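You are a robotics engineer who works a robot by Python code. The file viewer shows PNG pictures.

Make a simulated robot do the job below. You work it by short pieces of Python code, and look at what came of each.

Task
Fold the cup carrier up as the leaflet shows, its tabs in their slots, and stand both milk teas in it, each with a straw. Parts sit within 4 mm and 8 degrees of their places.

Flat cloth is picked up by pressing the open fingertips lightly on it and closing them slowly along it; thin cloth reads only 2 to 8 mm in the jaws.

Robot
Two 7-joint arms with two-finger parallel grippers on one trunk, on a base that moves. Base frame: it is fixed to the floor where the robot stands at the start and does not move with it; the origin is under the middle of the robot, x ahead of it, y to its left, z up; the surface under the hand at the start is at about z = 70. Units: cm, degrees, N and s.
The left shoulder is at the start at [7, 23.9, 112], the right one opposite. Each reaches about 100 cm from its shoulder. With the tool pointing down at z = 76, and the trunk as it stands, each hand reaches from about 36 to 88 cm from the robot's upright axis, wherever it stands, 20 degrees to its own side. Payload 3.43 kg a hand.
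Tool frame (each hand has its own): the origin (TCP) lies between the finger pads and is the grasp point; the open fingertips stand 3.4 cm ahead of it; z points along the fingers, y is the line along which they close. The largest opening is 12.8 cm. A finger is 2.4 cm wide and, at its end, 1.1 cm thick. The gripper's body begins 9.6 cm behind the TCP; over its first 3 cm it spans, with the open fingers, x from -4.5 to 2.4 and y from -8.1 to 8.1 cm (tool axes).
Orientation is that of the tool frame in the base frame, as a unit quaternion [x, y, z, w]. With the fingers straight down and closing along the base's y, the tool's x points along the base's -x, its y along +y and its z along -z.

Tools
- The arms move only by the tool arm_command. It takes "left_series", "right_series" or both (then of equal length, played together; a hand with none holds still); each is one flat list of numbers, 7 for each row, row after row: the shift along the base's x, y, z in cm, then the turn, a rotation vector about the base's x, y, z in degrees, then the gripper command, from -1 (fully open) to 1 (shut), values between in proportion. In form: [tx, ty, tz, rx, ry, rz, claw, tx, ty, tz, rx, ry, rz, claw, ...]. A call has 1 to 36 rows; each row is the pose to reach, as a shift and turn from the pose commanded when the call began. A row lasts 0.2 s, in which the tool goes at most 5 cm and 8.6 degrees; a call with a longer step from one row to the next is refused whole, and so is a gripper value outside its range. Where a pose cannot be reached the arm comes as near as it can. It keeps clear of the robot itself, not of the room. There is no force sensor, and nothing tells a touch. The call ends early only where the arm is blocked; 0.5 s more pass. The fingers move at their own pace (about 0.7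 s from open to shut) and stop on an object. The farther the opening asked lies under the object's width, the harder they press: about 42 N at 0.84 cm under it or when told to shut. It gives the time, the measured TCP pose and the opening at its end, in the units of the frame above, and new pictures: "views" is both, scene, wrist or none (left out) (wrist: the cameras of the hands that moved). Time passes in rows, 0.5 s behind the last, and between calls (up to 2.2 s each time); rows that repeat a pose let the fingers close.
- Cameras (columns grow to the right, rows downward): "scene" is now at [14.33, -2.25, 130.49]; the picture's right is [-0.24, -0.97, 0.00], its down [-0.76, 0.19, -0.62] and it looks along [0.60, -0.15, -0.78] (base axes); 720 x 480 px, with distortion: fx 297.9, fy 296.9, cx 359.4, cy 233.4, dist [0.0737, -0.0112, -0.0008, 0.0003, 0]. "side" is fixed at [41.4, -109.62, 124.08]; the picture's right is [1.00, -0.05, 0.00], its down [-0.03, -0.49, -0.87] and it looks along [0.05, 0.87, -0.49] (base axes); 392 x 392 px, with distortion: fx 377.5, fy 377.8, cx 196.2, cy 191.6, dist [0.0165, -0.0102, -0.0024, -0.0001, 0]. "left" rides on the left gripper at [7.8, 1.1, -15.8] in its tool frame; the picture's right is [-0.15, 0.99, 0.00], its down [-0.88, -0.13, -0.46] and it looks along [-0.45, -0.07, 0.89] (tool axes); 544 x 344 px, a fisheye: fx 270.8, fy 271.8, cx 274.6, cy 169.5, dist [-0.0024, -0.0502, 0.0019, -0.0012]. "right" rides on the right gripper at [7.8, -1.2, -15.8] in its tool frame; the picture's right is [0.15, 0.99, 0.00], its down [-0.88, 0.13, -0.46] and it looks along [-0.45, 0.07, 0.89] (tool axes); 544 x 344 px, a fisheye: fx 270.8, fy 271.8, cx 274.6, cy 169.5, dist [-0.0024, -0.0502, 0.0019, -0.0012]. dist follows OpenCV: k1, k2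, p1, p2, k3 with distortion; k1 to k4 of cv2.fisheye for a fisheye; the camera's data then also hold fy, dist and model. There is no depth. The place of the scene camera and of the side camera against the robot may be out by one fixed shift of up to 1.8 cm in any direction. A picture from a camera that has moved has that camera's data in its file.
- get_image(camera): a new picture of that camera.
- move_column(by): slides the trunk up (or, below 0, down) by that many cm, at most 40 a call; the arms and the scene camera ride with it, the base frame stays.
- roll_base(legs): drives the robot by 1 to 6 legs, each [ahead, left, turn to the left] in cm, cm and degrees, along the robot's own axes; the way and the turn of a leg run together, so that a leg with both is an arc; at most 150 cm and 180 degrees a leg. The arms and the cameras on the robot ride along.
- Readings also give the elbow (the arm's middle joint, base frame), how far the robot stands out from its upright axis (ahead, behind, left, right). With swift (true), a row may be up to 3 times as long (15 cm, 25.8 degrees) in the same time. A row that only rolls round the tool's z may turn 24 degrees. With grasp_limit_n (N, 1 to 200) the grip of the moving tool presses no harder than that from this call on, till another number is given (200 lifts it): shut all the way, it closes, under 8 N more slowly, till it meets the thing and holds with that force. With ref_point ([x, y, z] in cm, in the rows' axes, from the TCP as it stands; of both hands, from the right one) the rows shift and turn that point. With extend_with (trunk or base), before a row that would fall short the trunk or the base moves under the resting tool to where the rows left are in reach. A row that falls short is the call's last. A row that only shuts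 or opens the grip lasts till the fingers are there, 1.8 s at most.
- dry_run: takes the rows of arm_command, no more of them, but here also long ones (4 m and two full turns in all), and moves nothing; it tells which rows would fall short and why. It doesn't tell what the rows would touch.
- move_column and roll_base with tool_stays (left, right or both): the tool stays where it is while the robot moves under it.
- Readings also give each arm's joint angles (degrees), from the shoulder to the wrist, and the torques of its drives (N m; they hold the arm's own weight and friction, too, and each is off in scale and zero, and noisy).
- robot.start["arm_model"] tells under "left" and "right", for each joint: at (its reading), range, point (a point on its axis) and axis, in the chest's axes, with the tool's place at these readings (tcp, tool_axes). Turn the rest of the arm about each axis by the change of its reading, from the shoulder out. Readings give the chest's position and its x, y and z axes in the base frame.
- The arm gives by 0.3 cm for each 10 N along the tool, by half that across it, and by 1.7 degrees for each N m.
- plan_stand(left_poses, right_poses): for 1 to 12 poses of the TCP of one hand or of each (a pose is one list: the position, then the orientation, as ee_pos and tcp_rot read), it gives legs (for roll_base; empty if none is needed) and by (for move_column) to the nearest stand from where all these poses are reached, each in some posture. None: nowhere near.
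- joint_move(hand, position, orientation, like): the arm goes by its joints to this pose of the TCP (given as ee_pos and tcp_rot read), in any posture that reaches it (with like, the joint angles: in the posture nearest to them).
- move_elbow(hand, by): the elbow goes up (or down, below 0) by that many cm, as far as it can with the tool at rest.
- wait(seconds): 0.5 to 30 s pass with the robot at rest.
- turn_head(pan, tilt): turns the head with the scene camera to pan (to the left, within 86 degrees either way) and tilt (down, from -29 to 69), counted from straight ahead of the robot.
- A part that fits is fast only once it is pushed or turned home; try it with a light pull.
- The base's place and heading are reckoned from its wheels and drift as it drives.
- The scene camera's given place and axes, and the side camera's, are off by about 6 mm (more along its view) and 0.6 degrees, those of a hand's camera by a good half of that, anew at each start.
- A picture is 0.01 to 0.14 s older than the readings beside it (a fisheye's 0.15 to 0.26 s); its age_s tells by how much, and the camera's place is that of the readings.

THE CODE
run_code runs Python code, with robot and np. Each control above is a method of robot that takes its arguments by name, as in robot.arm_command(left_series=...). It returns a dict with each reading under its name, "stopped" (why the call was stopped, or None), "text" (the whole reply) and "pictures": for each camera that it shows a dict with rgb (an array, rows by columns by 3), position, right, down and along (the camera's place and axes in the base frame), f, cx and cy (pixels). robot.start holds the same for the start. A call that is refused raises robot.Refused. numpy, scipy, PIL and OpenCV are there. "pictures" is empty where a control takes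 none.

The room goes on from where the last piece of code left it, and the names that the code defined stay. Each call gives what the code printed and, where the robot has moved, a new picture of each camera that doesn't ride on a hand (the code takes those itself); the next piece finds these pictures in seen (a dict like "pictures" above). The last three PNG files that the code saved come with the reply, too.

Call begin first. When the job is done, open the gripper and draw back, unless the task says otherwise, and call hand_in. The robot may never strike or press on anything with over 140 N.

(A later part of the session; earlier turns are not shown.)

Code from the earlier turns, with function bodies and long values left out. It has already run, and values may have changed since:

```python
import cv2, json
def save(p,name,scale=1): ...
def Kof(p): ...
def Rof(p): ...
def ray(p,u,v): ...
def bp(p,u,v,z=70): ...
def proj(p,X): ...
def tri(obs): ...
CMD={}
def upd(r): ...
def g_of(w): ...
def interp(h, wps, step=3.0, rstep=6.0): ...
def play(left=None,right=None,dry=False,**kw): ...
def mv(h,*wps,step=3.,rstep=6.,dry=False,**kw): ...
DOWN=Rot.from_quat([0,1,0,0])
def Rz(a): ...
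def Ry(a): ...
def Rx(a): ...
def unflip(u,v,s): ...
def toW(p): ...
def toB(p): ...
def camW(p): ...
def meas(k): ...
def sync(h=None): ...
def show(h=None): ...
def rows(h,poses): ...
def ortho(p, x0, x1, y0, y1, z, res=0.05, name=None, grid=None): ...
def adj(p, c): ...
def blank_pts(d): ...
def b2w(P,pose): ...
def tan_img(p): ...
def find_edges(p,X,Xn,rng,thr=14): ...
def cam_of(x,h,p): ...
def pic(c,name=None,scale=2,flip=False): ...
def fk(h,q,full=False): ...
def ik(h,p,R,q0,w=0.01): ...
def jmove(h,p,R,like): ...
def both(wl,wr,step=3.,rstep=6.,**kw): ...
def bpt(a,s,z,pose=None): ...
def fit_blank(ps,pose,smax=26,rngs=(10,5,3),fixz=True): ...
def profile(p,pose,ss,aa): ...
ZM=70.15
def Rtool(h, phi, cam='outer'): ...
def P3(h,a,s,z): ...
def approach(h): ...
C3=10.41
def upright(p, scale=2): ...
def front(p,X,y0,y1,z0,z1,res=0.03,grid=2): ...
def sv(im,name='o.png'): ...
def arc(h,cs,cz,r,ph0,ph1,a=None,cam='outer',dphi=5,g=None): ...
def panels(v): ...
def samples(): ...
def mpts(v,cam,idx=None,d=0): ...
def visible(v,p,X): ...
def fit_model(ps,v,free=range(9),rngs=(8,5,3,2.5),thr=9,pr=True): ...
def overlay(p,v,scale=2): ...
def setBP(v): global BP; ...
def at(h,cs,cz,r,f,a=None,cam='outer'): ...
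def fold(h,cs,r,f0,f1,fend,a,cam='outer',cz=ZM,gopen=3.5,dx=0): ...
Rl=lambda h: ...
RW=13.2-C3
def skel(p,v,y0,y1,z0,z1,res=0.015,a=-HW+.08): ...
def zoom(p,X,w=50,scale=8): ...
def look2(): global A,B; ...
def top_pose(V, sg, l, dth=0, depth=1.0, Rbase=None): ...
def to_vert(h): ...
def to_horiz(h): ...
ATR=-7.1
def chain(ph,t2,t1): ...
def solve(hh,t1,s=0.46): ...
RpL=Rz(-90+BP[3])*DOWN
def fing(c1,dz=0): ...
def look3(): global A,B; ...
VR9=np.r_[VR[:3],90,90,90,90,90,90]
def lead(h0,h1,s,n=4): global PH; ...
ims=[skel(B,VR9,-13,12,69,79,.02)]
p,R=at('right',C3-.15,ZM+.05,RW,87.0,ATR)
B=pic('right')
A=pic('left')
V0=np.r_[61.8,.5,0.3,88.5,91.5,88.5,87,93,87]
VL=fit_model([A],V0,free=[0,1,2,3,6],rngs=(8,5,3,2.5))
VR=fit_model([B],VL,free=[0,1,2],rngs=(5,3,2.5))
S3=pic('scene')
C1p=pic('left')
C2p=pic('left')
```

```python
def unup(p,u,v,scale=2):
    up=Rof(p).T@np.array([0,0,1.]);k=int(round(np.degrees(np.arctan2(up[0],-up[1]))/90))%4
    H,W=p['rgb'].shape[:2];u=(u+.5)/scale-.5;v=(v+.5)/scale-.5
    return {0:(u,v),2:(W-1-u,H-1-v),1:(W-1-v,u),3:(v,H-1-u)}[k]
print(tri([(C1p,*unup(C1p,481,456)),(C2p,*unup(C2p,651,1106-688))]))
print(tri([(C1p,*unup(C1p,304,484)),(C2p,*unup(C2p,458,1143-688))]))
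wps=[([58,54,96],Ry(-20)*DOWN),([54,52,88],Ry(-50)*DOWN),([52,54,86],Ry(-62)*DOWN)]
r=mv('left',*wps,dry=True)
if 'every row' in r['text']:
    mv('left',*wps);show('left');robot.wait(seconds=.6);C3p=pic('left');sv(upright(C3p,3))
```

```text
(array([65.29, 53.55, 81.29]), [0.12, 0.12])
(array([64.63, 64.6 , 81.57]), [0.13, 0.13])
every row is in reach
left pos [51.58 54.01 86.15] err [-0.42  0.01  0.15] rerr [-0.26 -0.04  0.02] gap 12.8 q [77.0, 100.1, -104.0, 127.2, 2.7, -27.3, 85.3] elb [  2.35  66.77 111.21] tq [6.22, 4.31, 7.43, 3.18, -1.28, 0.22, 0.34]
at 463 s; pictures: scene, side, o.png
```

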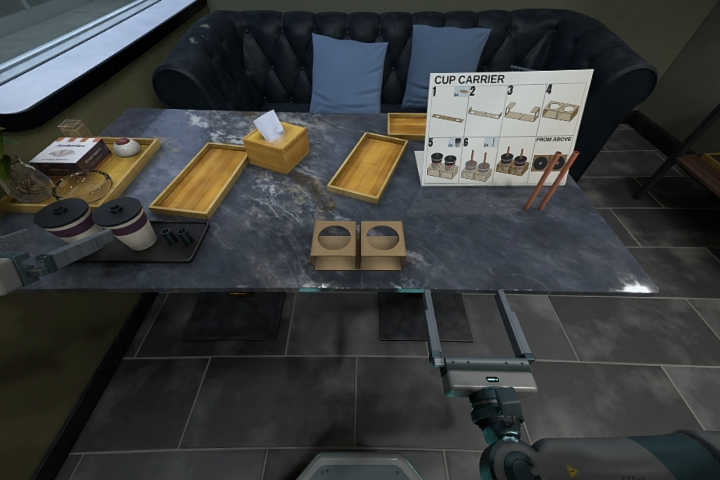

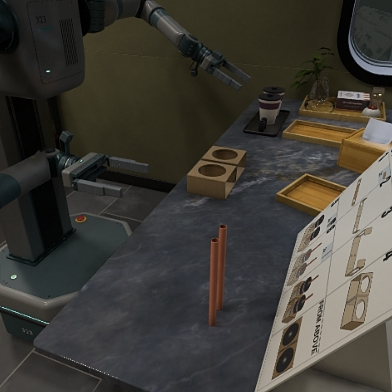

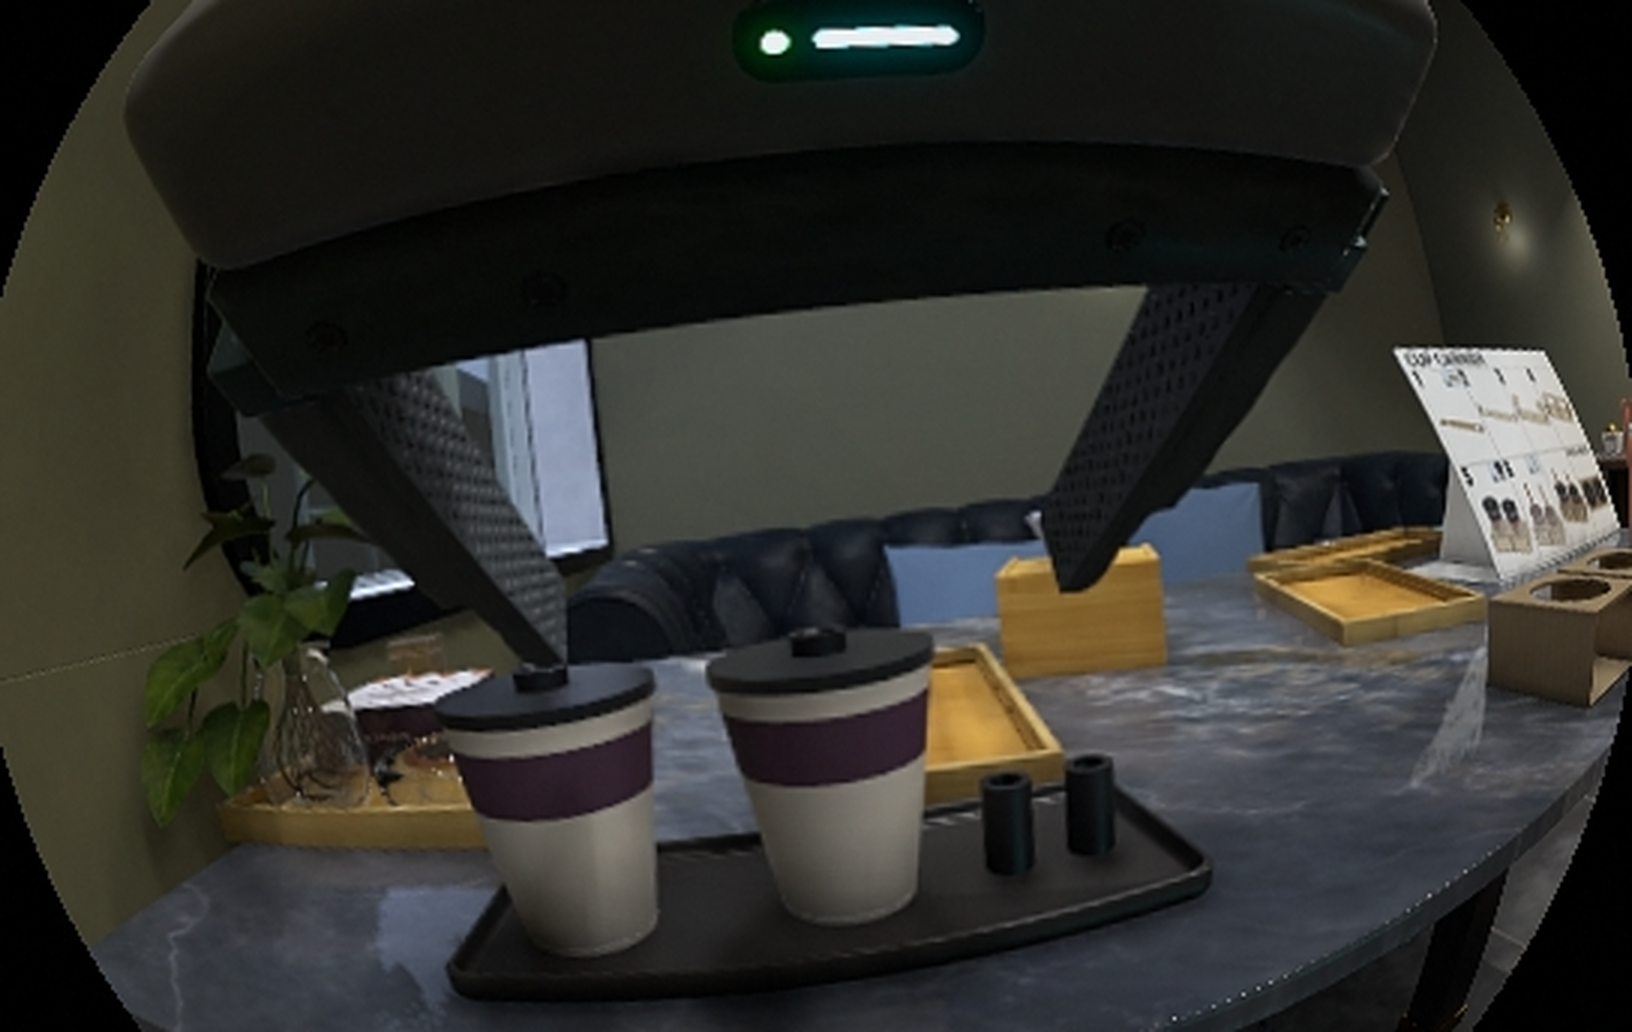

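```python
c1,e=tri([(C1p,*unup(C1p,481,456)),(C2p,*unup(C2p,651,1106-688)),(C3p,*unup(C3p,817,634,3))]);print(c1,e)
c2,e=tri([(C1p,*unup(C1p,304,484)),(C2p,*unup(C2p,458,1143-688)),(C3p,*unup(C3p,540,671,3))]);print(c2,e)
def axisview(p,c,w,z0,z1,res=.02,gain=150.):
    d=np.array(c[:2])-p['position'][:2];d/=np.linalg.norm(d);e=np.array([d[1],-d[0]])
    ts=np.arange(-w,w,res);zs=np.arange(z1,z0,-res);T,Z=np.meshgrid(ts,zs)
    P=np.stack([c[0]+e[0]*T.ravel(),c[1]+e[1]*T.ravel(),Z.ravel()],1);uv=proj(p,P).astype(np.float32).reshape(T.shape+(2,))
    im=cv2.remap(p['rgb'],uv[...,0],uv[...,1],cv2.INTER_CUBIC);im=(255*np.clip(im/gain,0,1)**.7).astype(np.uint8)
    for z in np.arange(np.ceil(z0),z1):
        v=int(round((z1-z)/res));cv2.putText(im,'%g'%z,(2,v+4),0,.45,(255,255,0),1)
        for t in np.arange(np.ceil(-w),w): cv2.circle(im,(int(round((t+w)/res)),v),2 if t==0 else 1,(255,0,0),-1)
    return im
sv(np.hstack([axisview(C3p,c1,7,68,84),axisview(C3p,c2,7,68,84)]))
def bright(im,g=120.): return (255*np.clip(im/g,0,1)**.7).astype(np.uint8)
sv(np.hstack([bright(ortho(C1p,59,71,47,59,80.7,.02,grid=1)),bright(ortho(C2p,59,71,58,70,80.7,.02,grid=1))]),'o2.png')
```

```text
[65.18 53.63 81.67] [0.16, 0.11, 0.08]
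[64.61 64.63 81.62] [0.13, 0.13, 0.07]
at 463 s; pictures: o.png, o2.png
```

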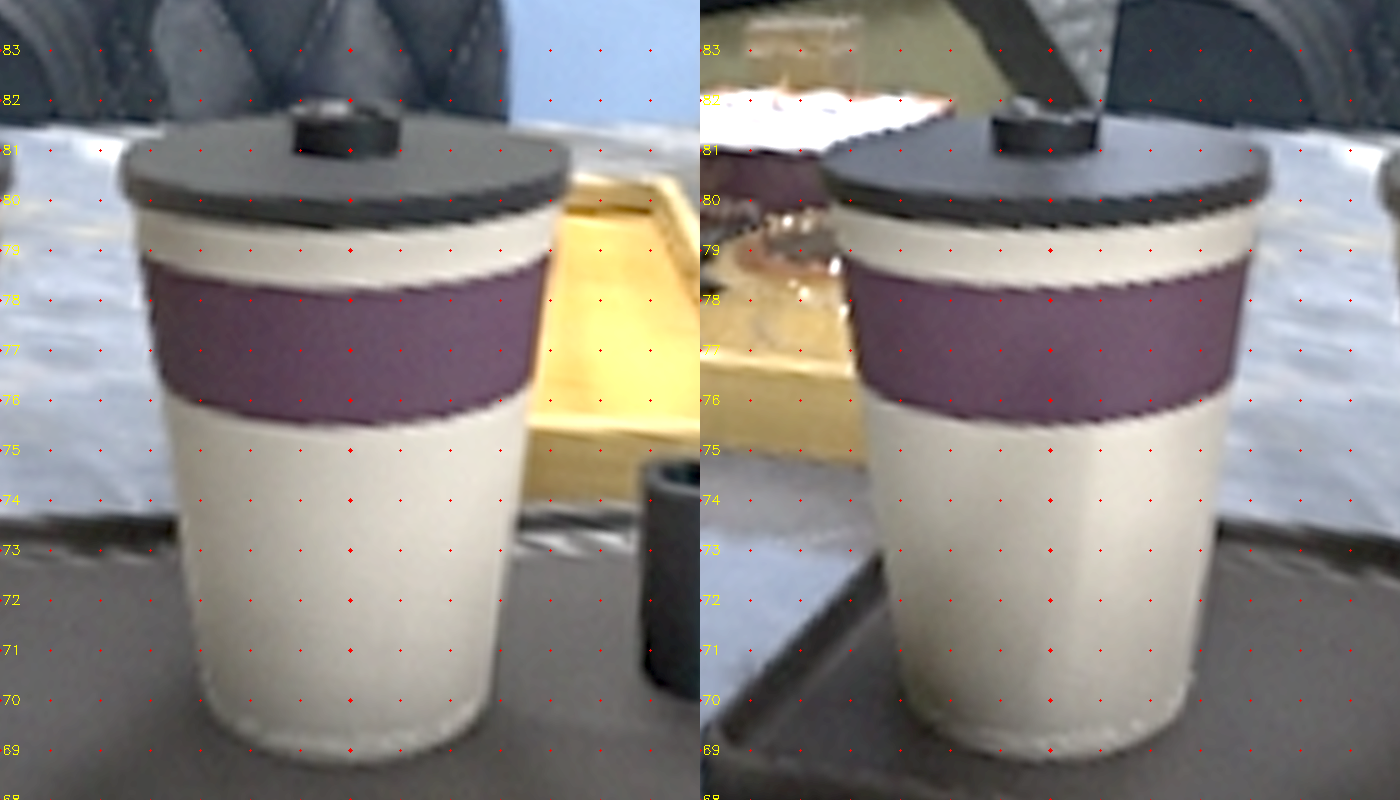

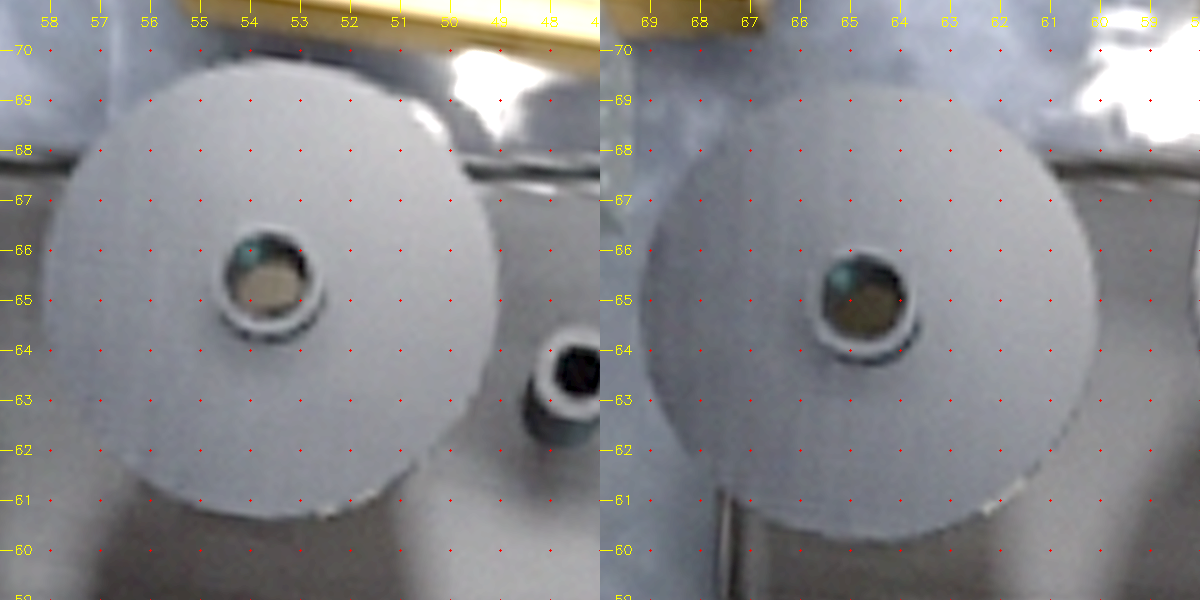

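```python
print('leaf',tri([(C1p,*unup(C1p,100,485)),(C2p,*unup(C2p,163,1166-688)),(C3p,*unup(C3p,163,822,3))]))
print('leaf2',tri([(C1p,*unup(C1p,135,380)),(C2p,*unup(C2p,232,1035-688))]))
RC=Rz(-90)*DOWN
wps=[([54,52,90],Ry(-50)*DOWN),([58,54,96],Ry(-20)*DOWN),([62,53,96],DOWN),([65.2,53.6,92],RC,-1)]
r=mv('left',*wps,dry=True)
if 'every row' in r['text']:
    mv('left',*wps);show('left');robot.wait(seconds=.6);A=pic('left')
    sv(bright(ortho(A,59,71,47,59,80.8,.02,grid=1)));sv(upright(A),'o2.png')
```

```text
leaf (array([67.07, 91.16, 73.98]), [0.18, 0.3, 0.17])
leaf2 (array([71.92, 77.89, 84.24]), [0.07, 0.07])
every row is in reach
left pos [65.15 53.66 91.9 ] err [-0.05  0.06 -0.1 ] rerr [-0.13  0.22  0.33] gap 12.8 q [86.5, 58.4, -76.1, 73.8, 85.3, -99.8, -75.3] elb [ 31.96  58.92 110.28] tq [23.42, 0.07, 7.13, 1.78, -0.85, 0.03, 0.34]
at 469 s; pictures: scene, side, o.png, o2.png
```

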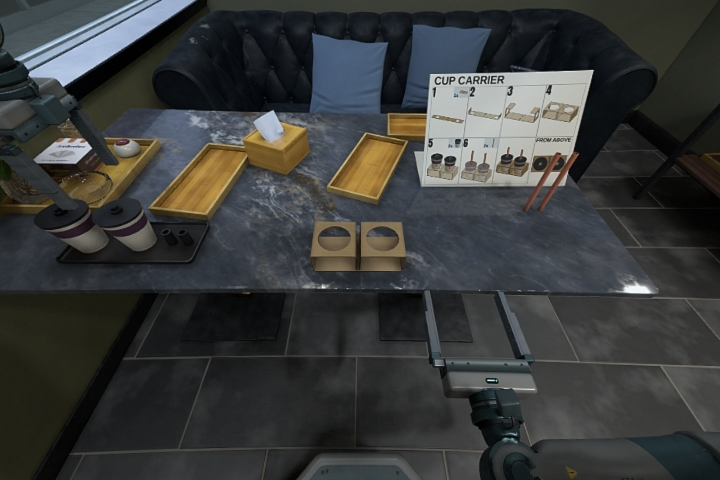

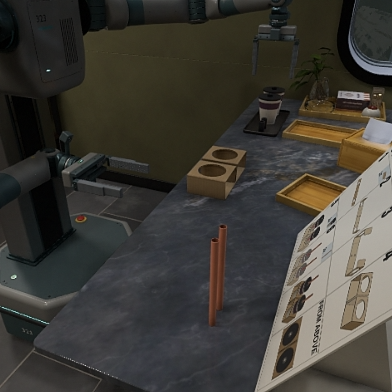

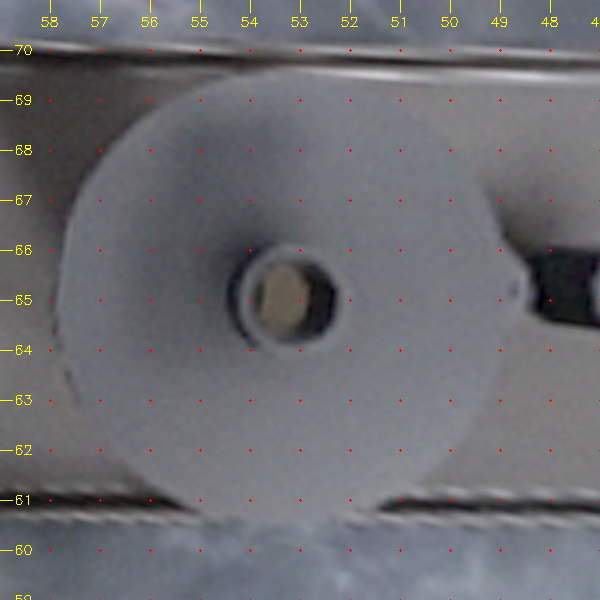

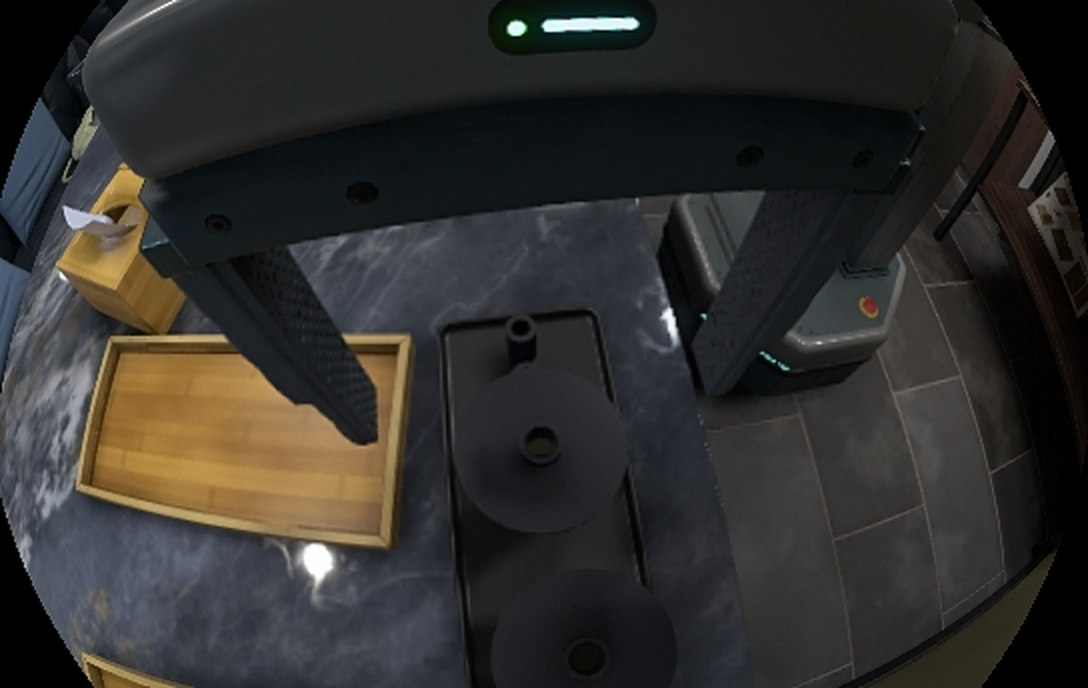

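```python
mv('left',([65.15,53.45,85],RC),([65.15,53.45,81.3],RC,None,4));show('left')
mv('left',(None,None,g_of(10),3),(None,None,g_of(8),6),grasp_limit_n=18);show('left');G0=meas('left')[0]
mv('left',([65.15,53.45,83],RC,None,4));show('left');robot.wait(seconds=.5);A=pic('left');S=pic('scene')
sv(np.hstack([zoom(S,[65,54,77],50),zoom(A,[65.1,53.5,82.5],100,4)]))
```

```text
left pos [65.11 53.41 81.35] err [-0.04 -0.04  0.05] rerr [-0.13  0.22  0.33] gap 12.8 q [78.3, 58.6, -80.2, 74.0, 84.4, -88.2, -74.9] elb [ 31.22  58.98 106.55] tq [22.83, 2.57, 7.74, 1.71, -0.8, 0.11, 0.26]
left pos [65.15 53.41 81.32] err [ 0.   -0.04  0.02] rerr [-0.25  0.03 -0.18] gap 8.98 q [78.2, 58.6, -79.9, 73.9, 84.4, -88.1, -75.4] elb [ 31.38  58.94 106.57] tq [23.94, 3.95, 8.06, 1.68, -0.9, -0.01, 0.32]
left pos [65.12 53.54 83.  ] err [-0.03  0.09  0.  ] rerr [-0.25  0.03 -0.18] gap 8.98 q [79.4, 58.9, -79.4, 74.3, 84.6, -89.9, -75.3] elb [ 31.53  59.08 107.53] tq [25.35, 2.46, 8.75, 2.0, -0.63, -0.09, 0.37]
at 476 s; pictures: scene, side, o.png
```

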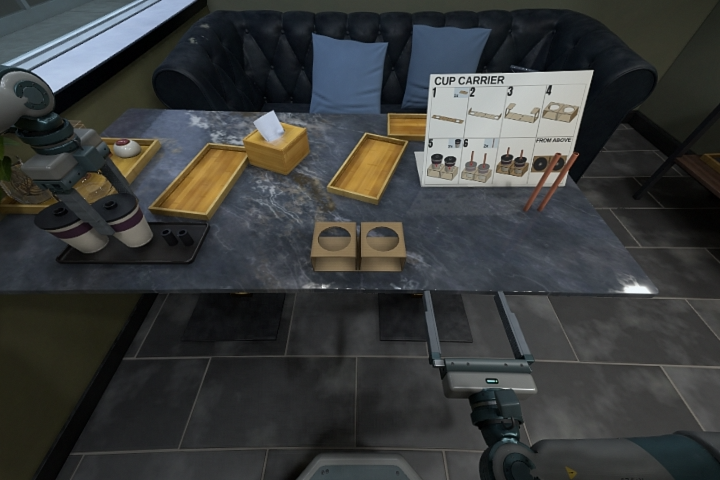

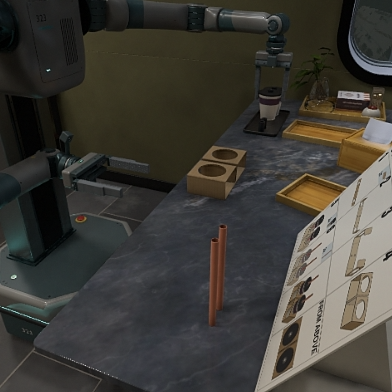

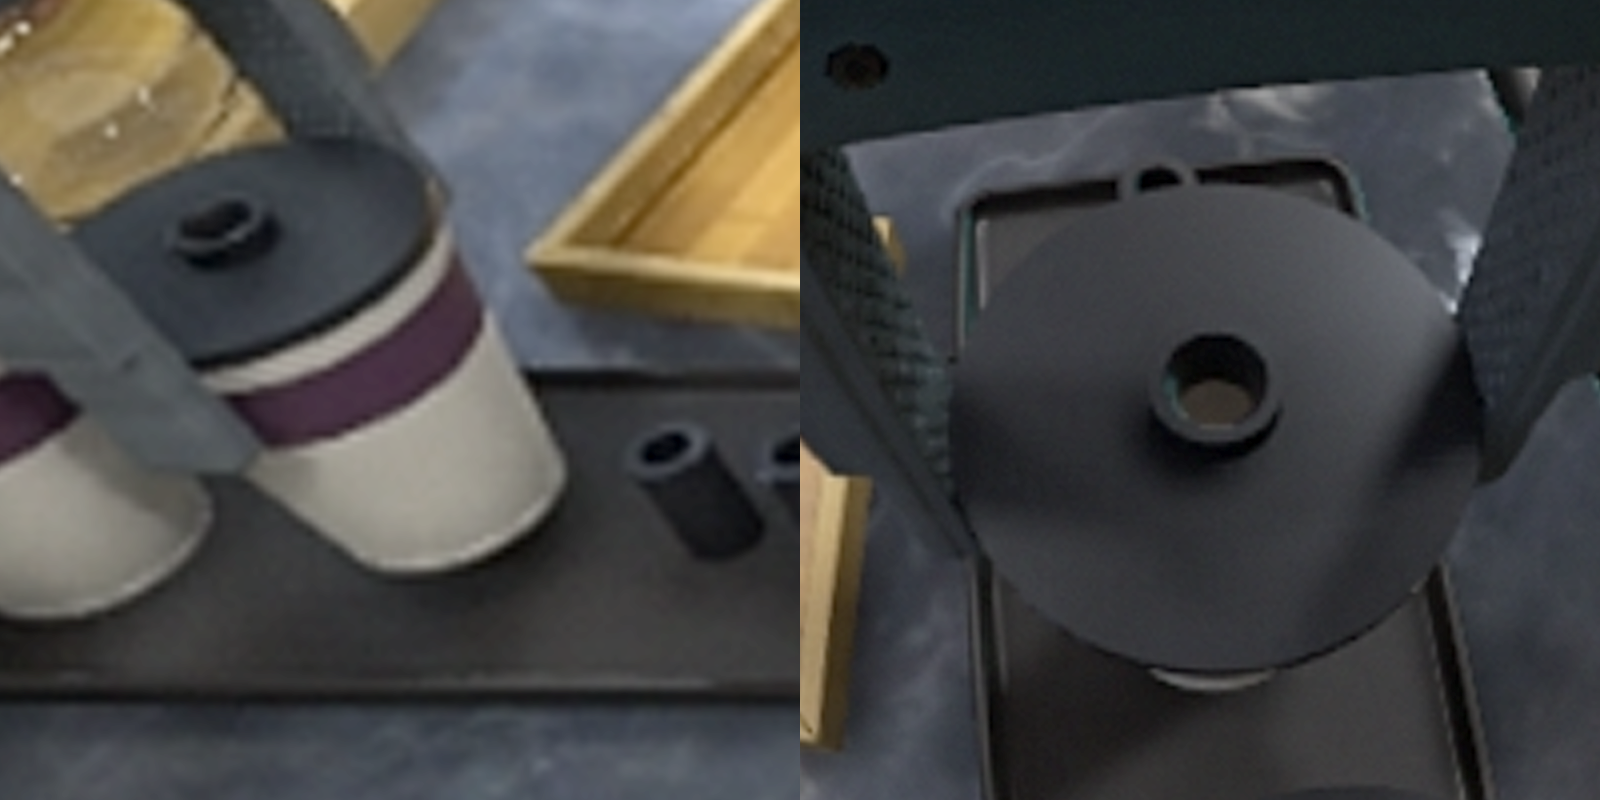

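```python
mv('right',([46,-6.5,75],Rtool('right',90),-1))
mv('left',([65.15,53.45,91],RC),([61.9,-5.3,91],RC),([61.9,-5.3,87.6],RC,None,4),step=2.5);show('left');robot.wait(seconds=1)
A,B=pic('left'),pic('right')
sv(axisview(B,[61.8,-5.35],8,69,89,gain=200.));sv(bright(ortho(A,54,70,-14,8,75.87,.02,grid=1),170.),'o2.png')
```

```text
left pos [61.7  -5.19 87.62] err [-0.2   0.11  0.02] rerr [-0.25  0.03 -0.18] gap 8.98 q [85.2, 7.5, -81.4, 83.6, 84.3, -97.1, -15.0] elb [ 49.46  26.81 107.6 ] tq [29.86, -1.01, 9.33, 2.27, -0.68, -0.02, 0.37]
at 487 s; pictures: scene, side, o.png, o2.png
```

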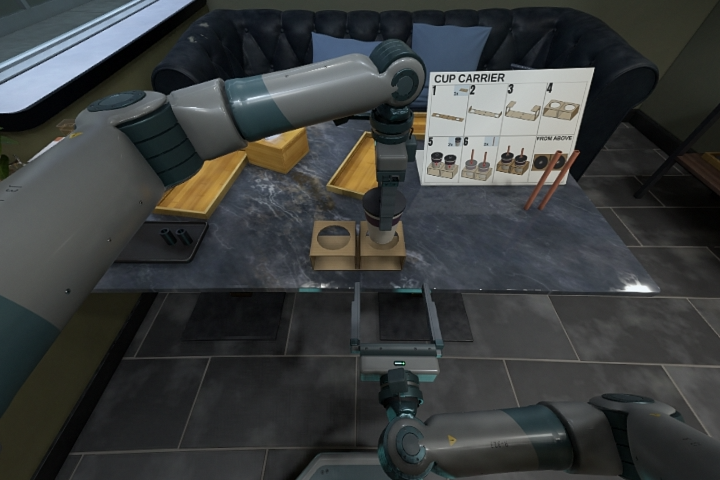

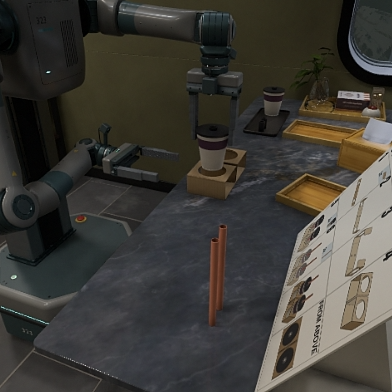

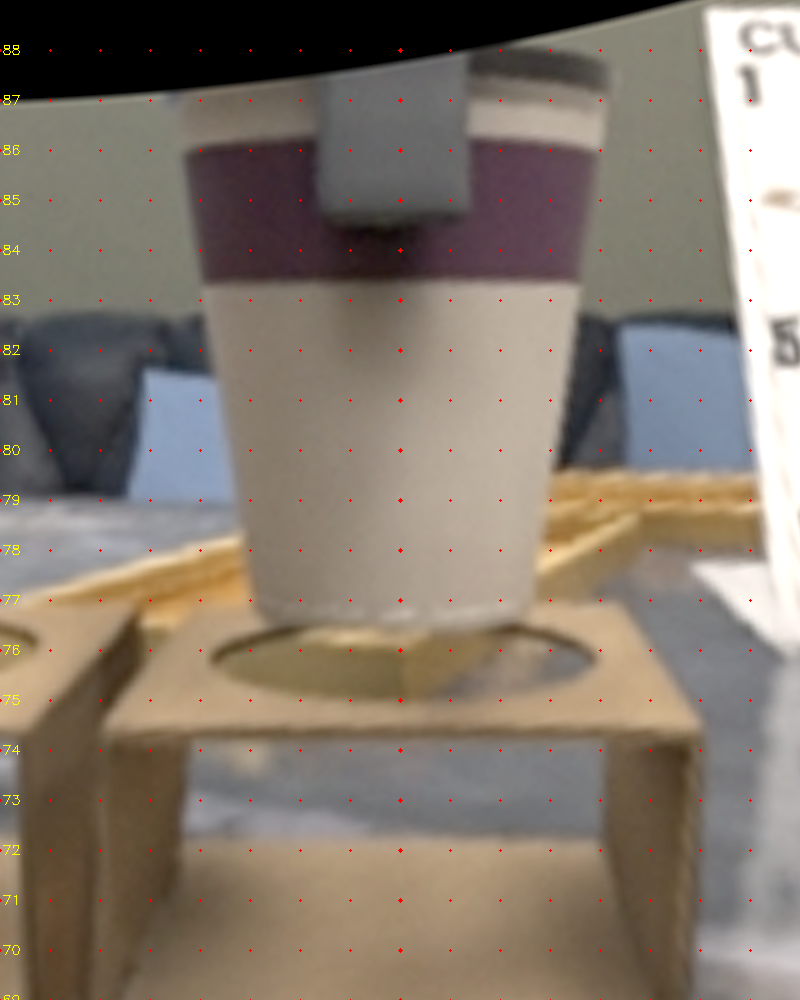

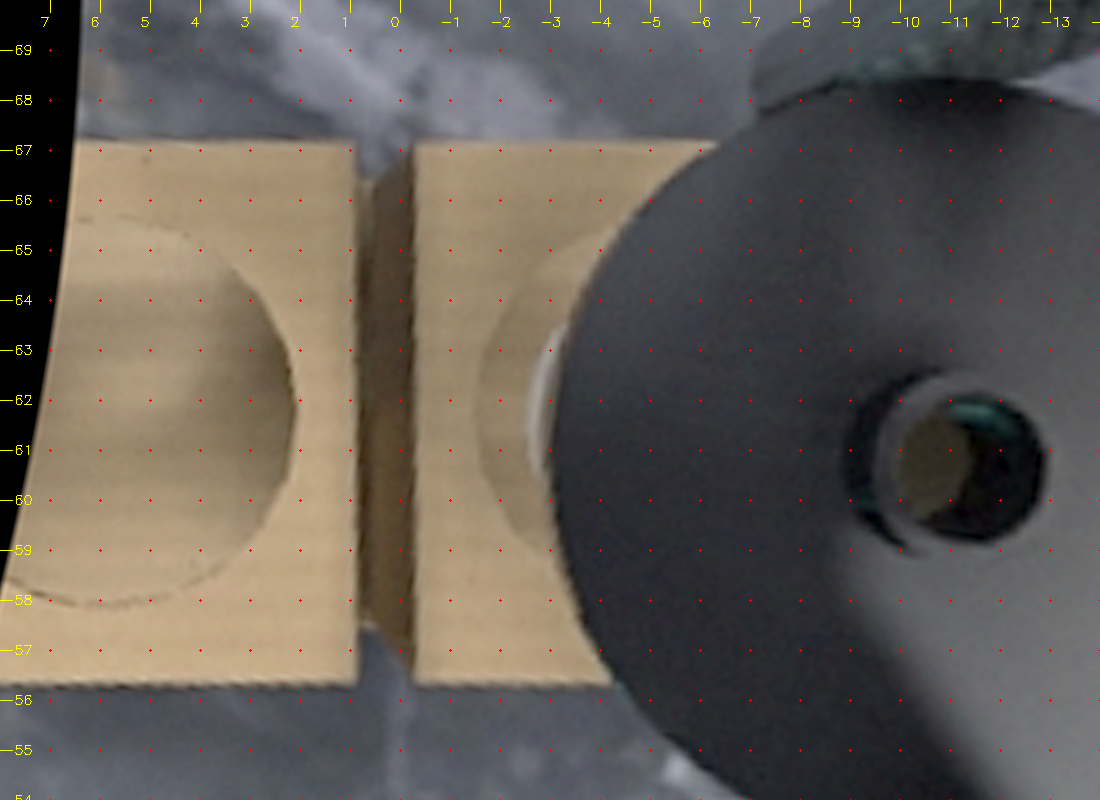

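```python
mv('left',([61.92,-5.35,81.6],RC,None,12));show('left');robot.wait(seconds=.6)
A,B=pic('left'),pic('right')
sv(axisview(B,[61.8,-5.35],8,67,83,gain=200.));sv(bright(ortho(A,54,70,-14,8,75.87,.02,grid=1),170.),'o2.png')
```

```text
left pos [61.83 -5.25 81.62] err [-0.09  0.1   0.02] rerr [-0.19  0.12 -0.18] gap 8.98 q [80.4, 7.5, -83.7, 82.7, 80.0, -93.4, -15.9] elb [ 49.32  26.4  104.15] tq [30.09, -2.29, 8.7, 2.99, -0.76, 0.06, 0.34]
at 490 s; pictures: scene, side, o.png, o2.png
```

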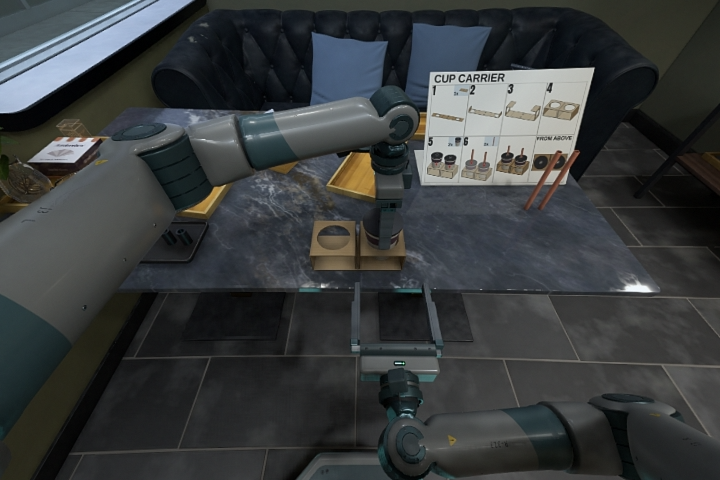

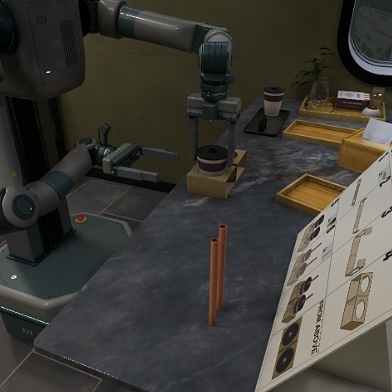

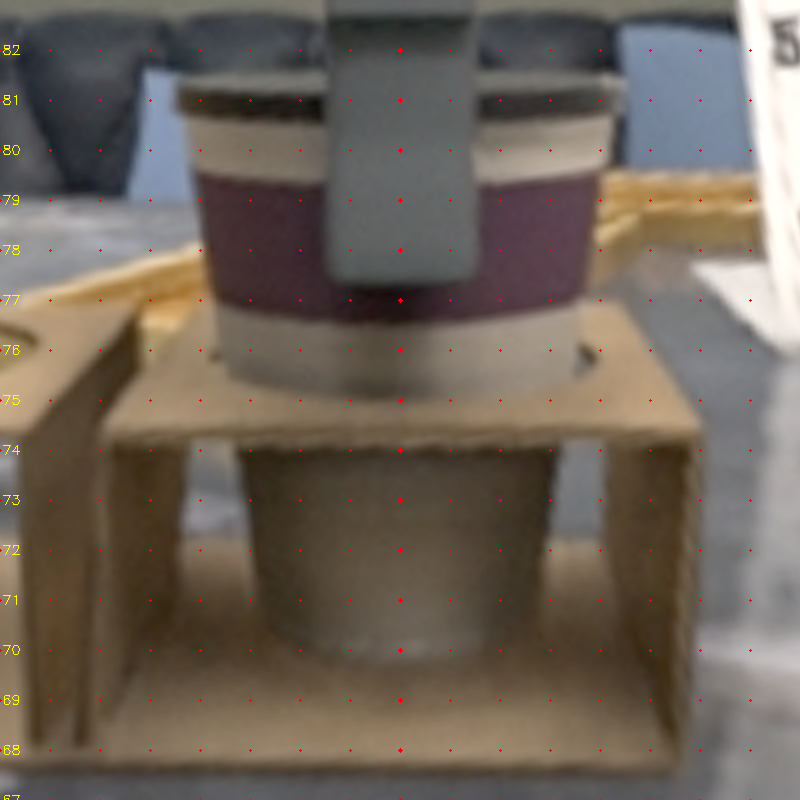

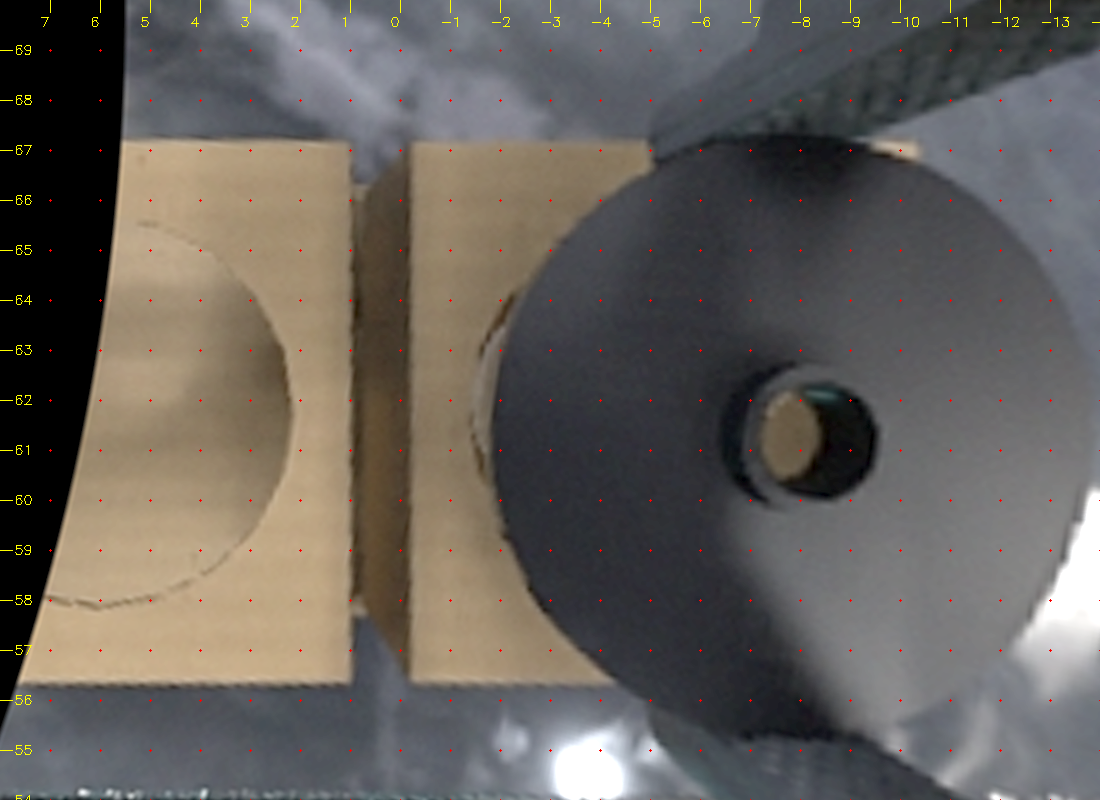

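```python
for z in(81.25,81.05,80.9):
    mv('left',([61.9,-5.28,z],RC,None,3));show('left')
mv('left',(None,None,g_of(9.6),4),(None,None,-1,3),([61.9,-5.28,88],RC,None,4));robot.wait(seconds=.6)
A,B=pic('left'),pic('right')
sv(axisview(B,[61.8,-5.35],8,67,83,gain=200.))
wps=[([63,20,91],RC),([64.6,64.5,90],RC)]
r=mv('left',*wps,([64.6,64.5,81.3],RC),dry=True)
if 'every row' in r['text']:
    mv('left',*wps);show('left');robot.wait(seconds=.6);A=pic('left');sv(bright(ortho(A,59,71,58,70,81.7,.02,grid=1)),'o2.png')
```

```text
left pos [61.81 -5.24 81.25] err [-0.09  0.04  0.  ] rerr [-0.25  0.03 -0.18] gap 8.98 q [80.2, 7.5, -83.9, 82.7, 79.7, -93.2, -16.0] elb [ 49.22  26.47 103.75] tq [29.8, -1.95, 8.58, 2.74, -0.8, 0.07, 0.3]
left pos [61.75 -5.19 81.1 ] err [-0.15  0.09  0.05] rerr [ 0.    0.   -0.08] gap 8.98 q [80.0, 7.5, -84.0, 82.7, 79.5, -93.1, -15.9] elb [ 49.28  26.64 103.47] tq [29.2, -2.4, 8.31, 3.33, -0.56, 0.27, 0.38]
left pos [61.75 -5.18 81.1 ] err [-0.15  0.1   0.2 ] rerr [-0.1   0.06 -0.08] gap 8.98 q [80.0, 7.6, -84.0, 82.7, 79.5, -93.1, -15.9] elb [ 49.28  26.64 103.47] tq [26.95, -1.42, 7.31, 2.62, -0.55, 0.04, 0.25]
every row is in reach
left pos [64.57 64.52 90.16] err [-0.03  0.02  0.16] rerr [-0.1   0.06 -0.08] gap 12.79 q [86.6, 59.9, -76.9, 57.7, 83.2, -97.7, -93.1] elb [ 31.42  59.58 110.  ] tq [22.97, 0.91, 6.33, 2.69, -0.72, -0.04, 0.36]
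at 503 s; pictures: scene, side, o.png, o2.png
```

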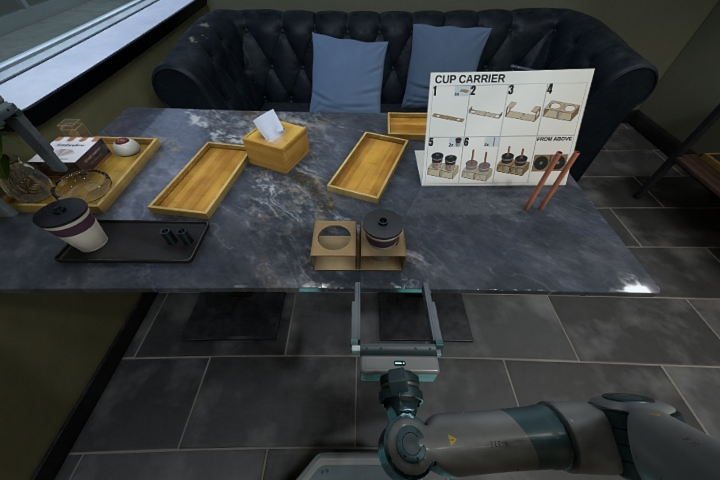

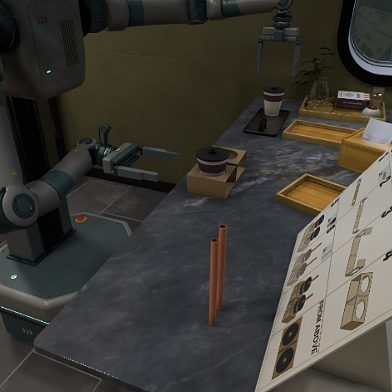

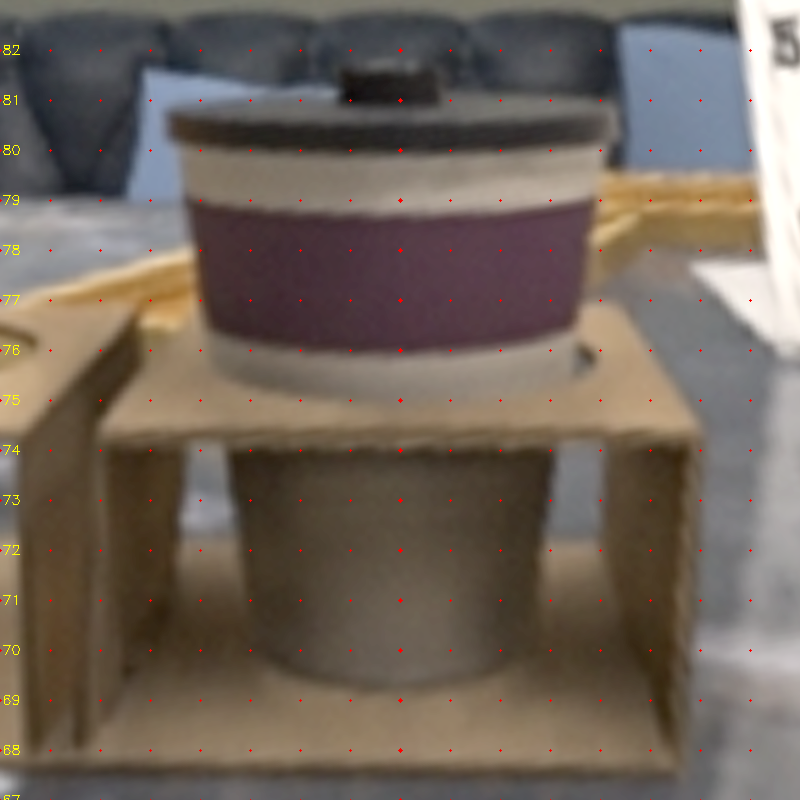

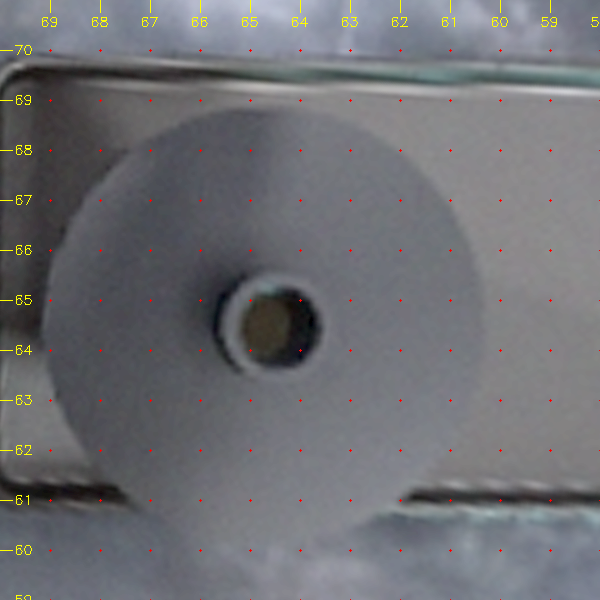

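```python
mv('right',([46,4.5,75],Rtool('right',90),-1))
mv('left',([64.55,64.48,85],RC),([64.55,64.48,81.3],RC,None,4))
mv('left',(None,None,g_of(10),3),(None,None,g_of(8),6),grasp_limit_n=18);show('left')
mv('left',([64.55,64.48,83],RC,None,4),([64.55,64.48,91],RC),([61.9,5.83,91],RC),([61.9,5.83,87.6],RC,None,4),step=2.5);show('left');robot.wait(seconds=1)
A,B=pic('left'),pic('right')
sv(axisview(B,[61.8,5.96],8,69,89,gain=200.));sv(bright(ortho(A,54,70,-4,18,75.87,.02,grid=1),170.),'o2.png')
```

```text
left pos [64.6  64.51 81.32] err [0.05 0.03 0.02] rerr [-0.1   0.06 -0.24] gap 9.0 q [77.4, 59.6, -75.9, 57.3, 83.1, -89.1, -93.3] elb [ 30.83  59.01 106.26] tq [23.35, 3.69, 6.35, 2.05, -0.77, 0.02, 0.33]
left pos [61.72  5.92 87.62] err [-0.18  0.09  0.02] rerr [-0.25  0.03 -0.18] gap 9.0 q [83.9, 21.3, -80.2, 94.1, 84.7, -97.7, -18.4] elb [ 47.77  36.44 107.08] tq [29.12, -0.44, 8.94, 2.22, -0.64, 0.12, 0.3]
at 519 s; pictures: scene, side, o.png, o2.png
```

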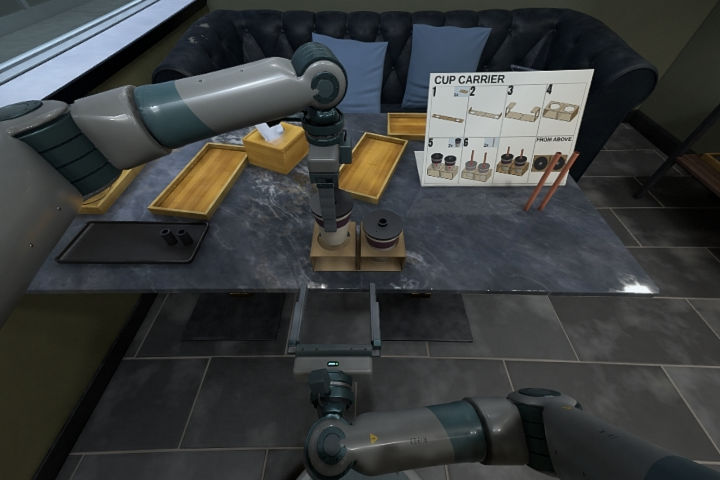

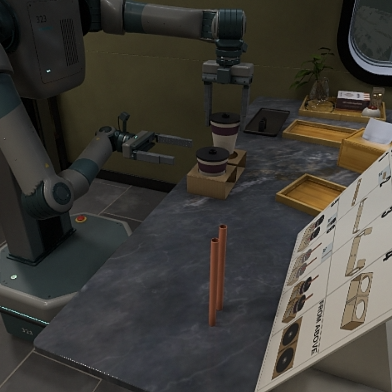

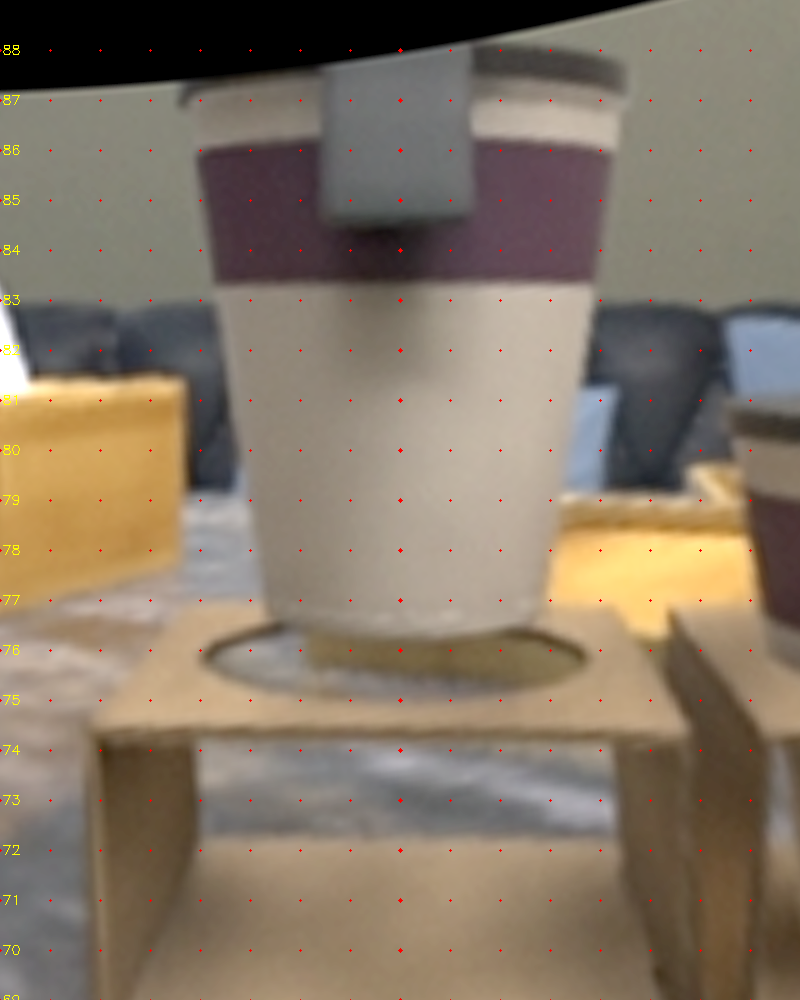

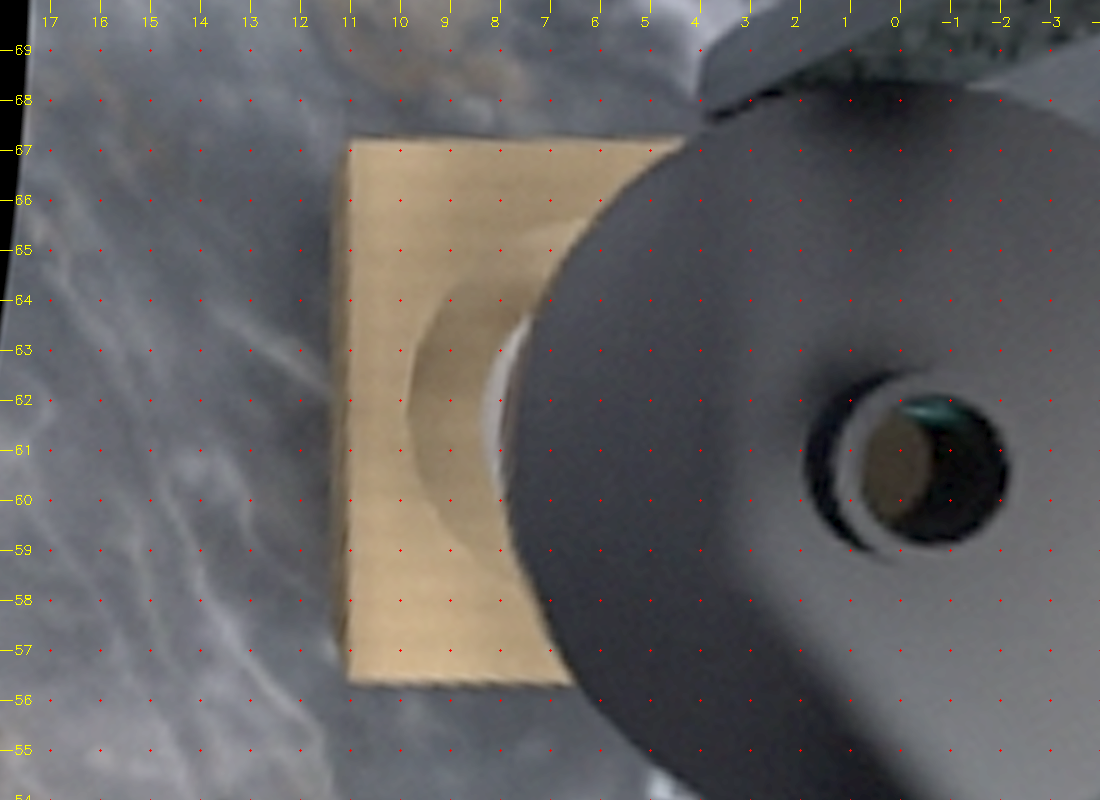

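```python
mv('left',([61.92,5.95,81.6],RC,None,12));show('left')
for z in(81.25,81.05,80.93):
    mv('left',([61.92,5.95,z],RC,None,3));show('left')
mv('left',(None,None,g_of(9.6),4),(None,None,-1,3),([61.9,5.95,88],RC,None,4))
mv('right',([44,-1,75],Rtool('right',90),-1))
mv('left',([62,-3,90],RC));robot.wait(seconds=.6)
A,B=pic('left'),pic('right')
sv(axisview(B,[61.8,0.4],14,67,84,gain=200.));sv(bright(ortho(A,54,70,-12,13,81.6,.02,grid=1),150.),'o2.png')
```

```text
left pos [61.83  6.05 81.6 ] err [-0.09  0.1   0.  ] rerr [-0.19  0.12 -0.18] gap 9.0 q [79.1, 21.4, -82.3, 93.2, 80.0, -93.9, -19.6] elb [ 47.12  36.71 103.65] tq [29.3, -0.43, 8.87, 2.89, -0.77, 0.13, 0.26]
left pos [61.84  6.04 81.18] err [-0.08  0.09 -0.07] rerr [-0.19  0.12 -0.18] gap 9.0 q [78.8, 21.5, -82.5, 93.1, 79.7, -93.7, -19.7] elb [ 47.35  36.38 103.25] tq [29.17, -0.5, 9.17, 3.28, -0.8, 0.08, 0.28]
left pos [61.78  6.12 81.1 ] err [-0.14  0.17  0.05] rerr [-0.19  0.12 -0.18] gap 9.0 q [78.7, 21.5, -82.5, 93.1, 79.6, -93.6, -19.7] elb [ 47.18  36.79 103.38] tq [28.6, -0.23, 8.66, 3.15, -0.84, 0.08, 0.31]
left pos [61.76  6.11 81.09] err [-0.16  0.16  0.16] rerr [-0.25  0.03 -0.18] gap 9.0 q [78.6, 21.5, -82.5, 93.2, 79.5, -93.5, -19.7] elb [ 47.18  36.79 103.38] tq [26.78, -0.22, 7.61, 2.25, -0.78, -0.09, 0.3]
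at 531 s; pictures: scene, side, o.png, o2.png
```

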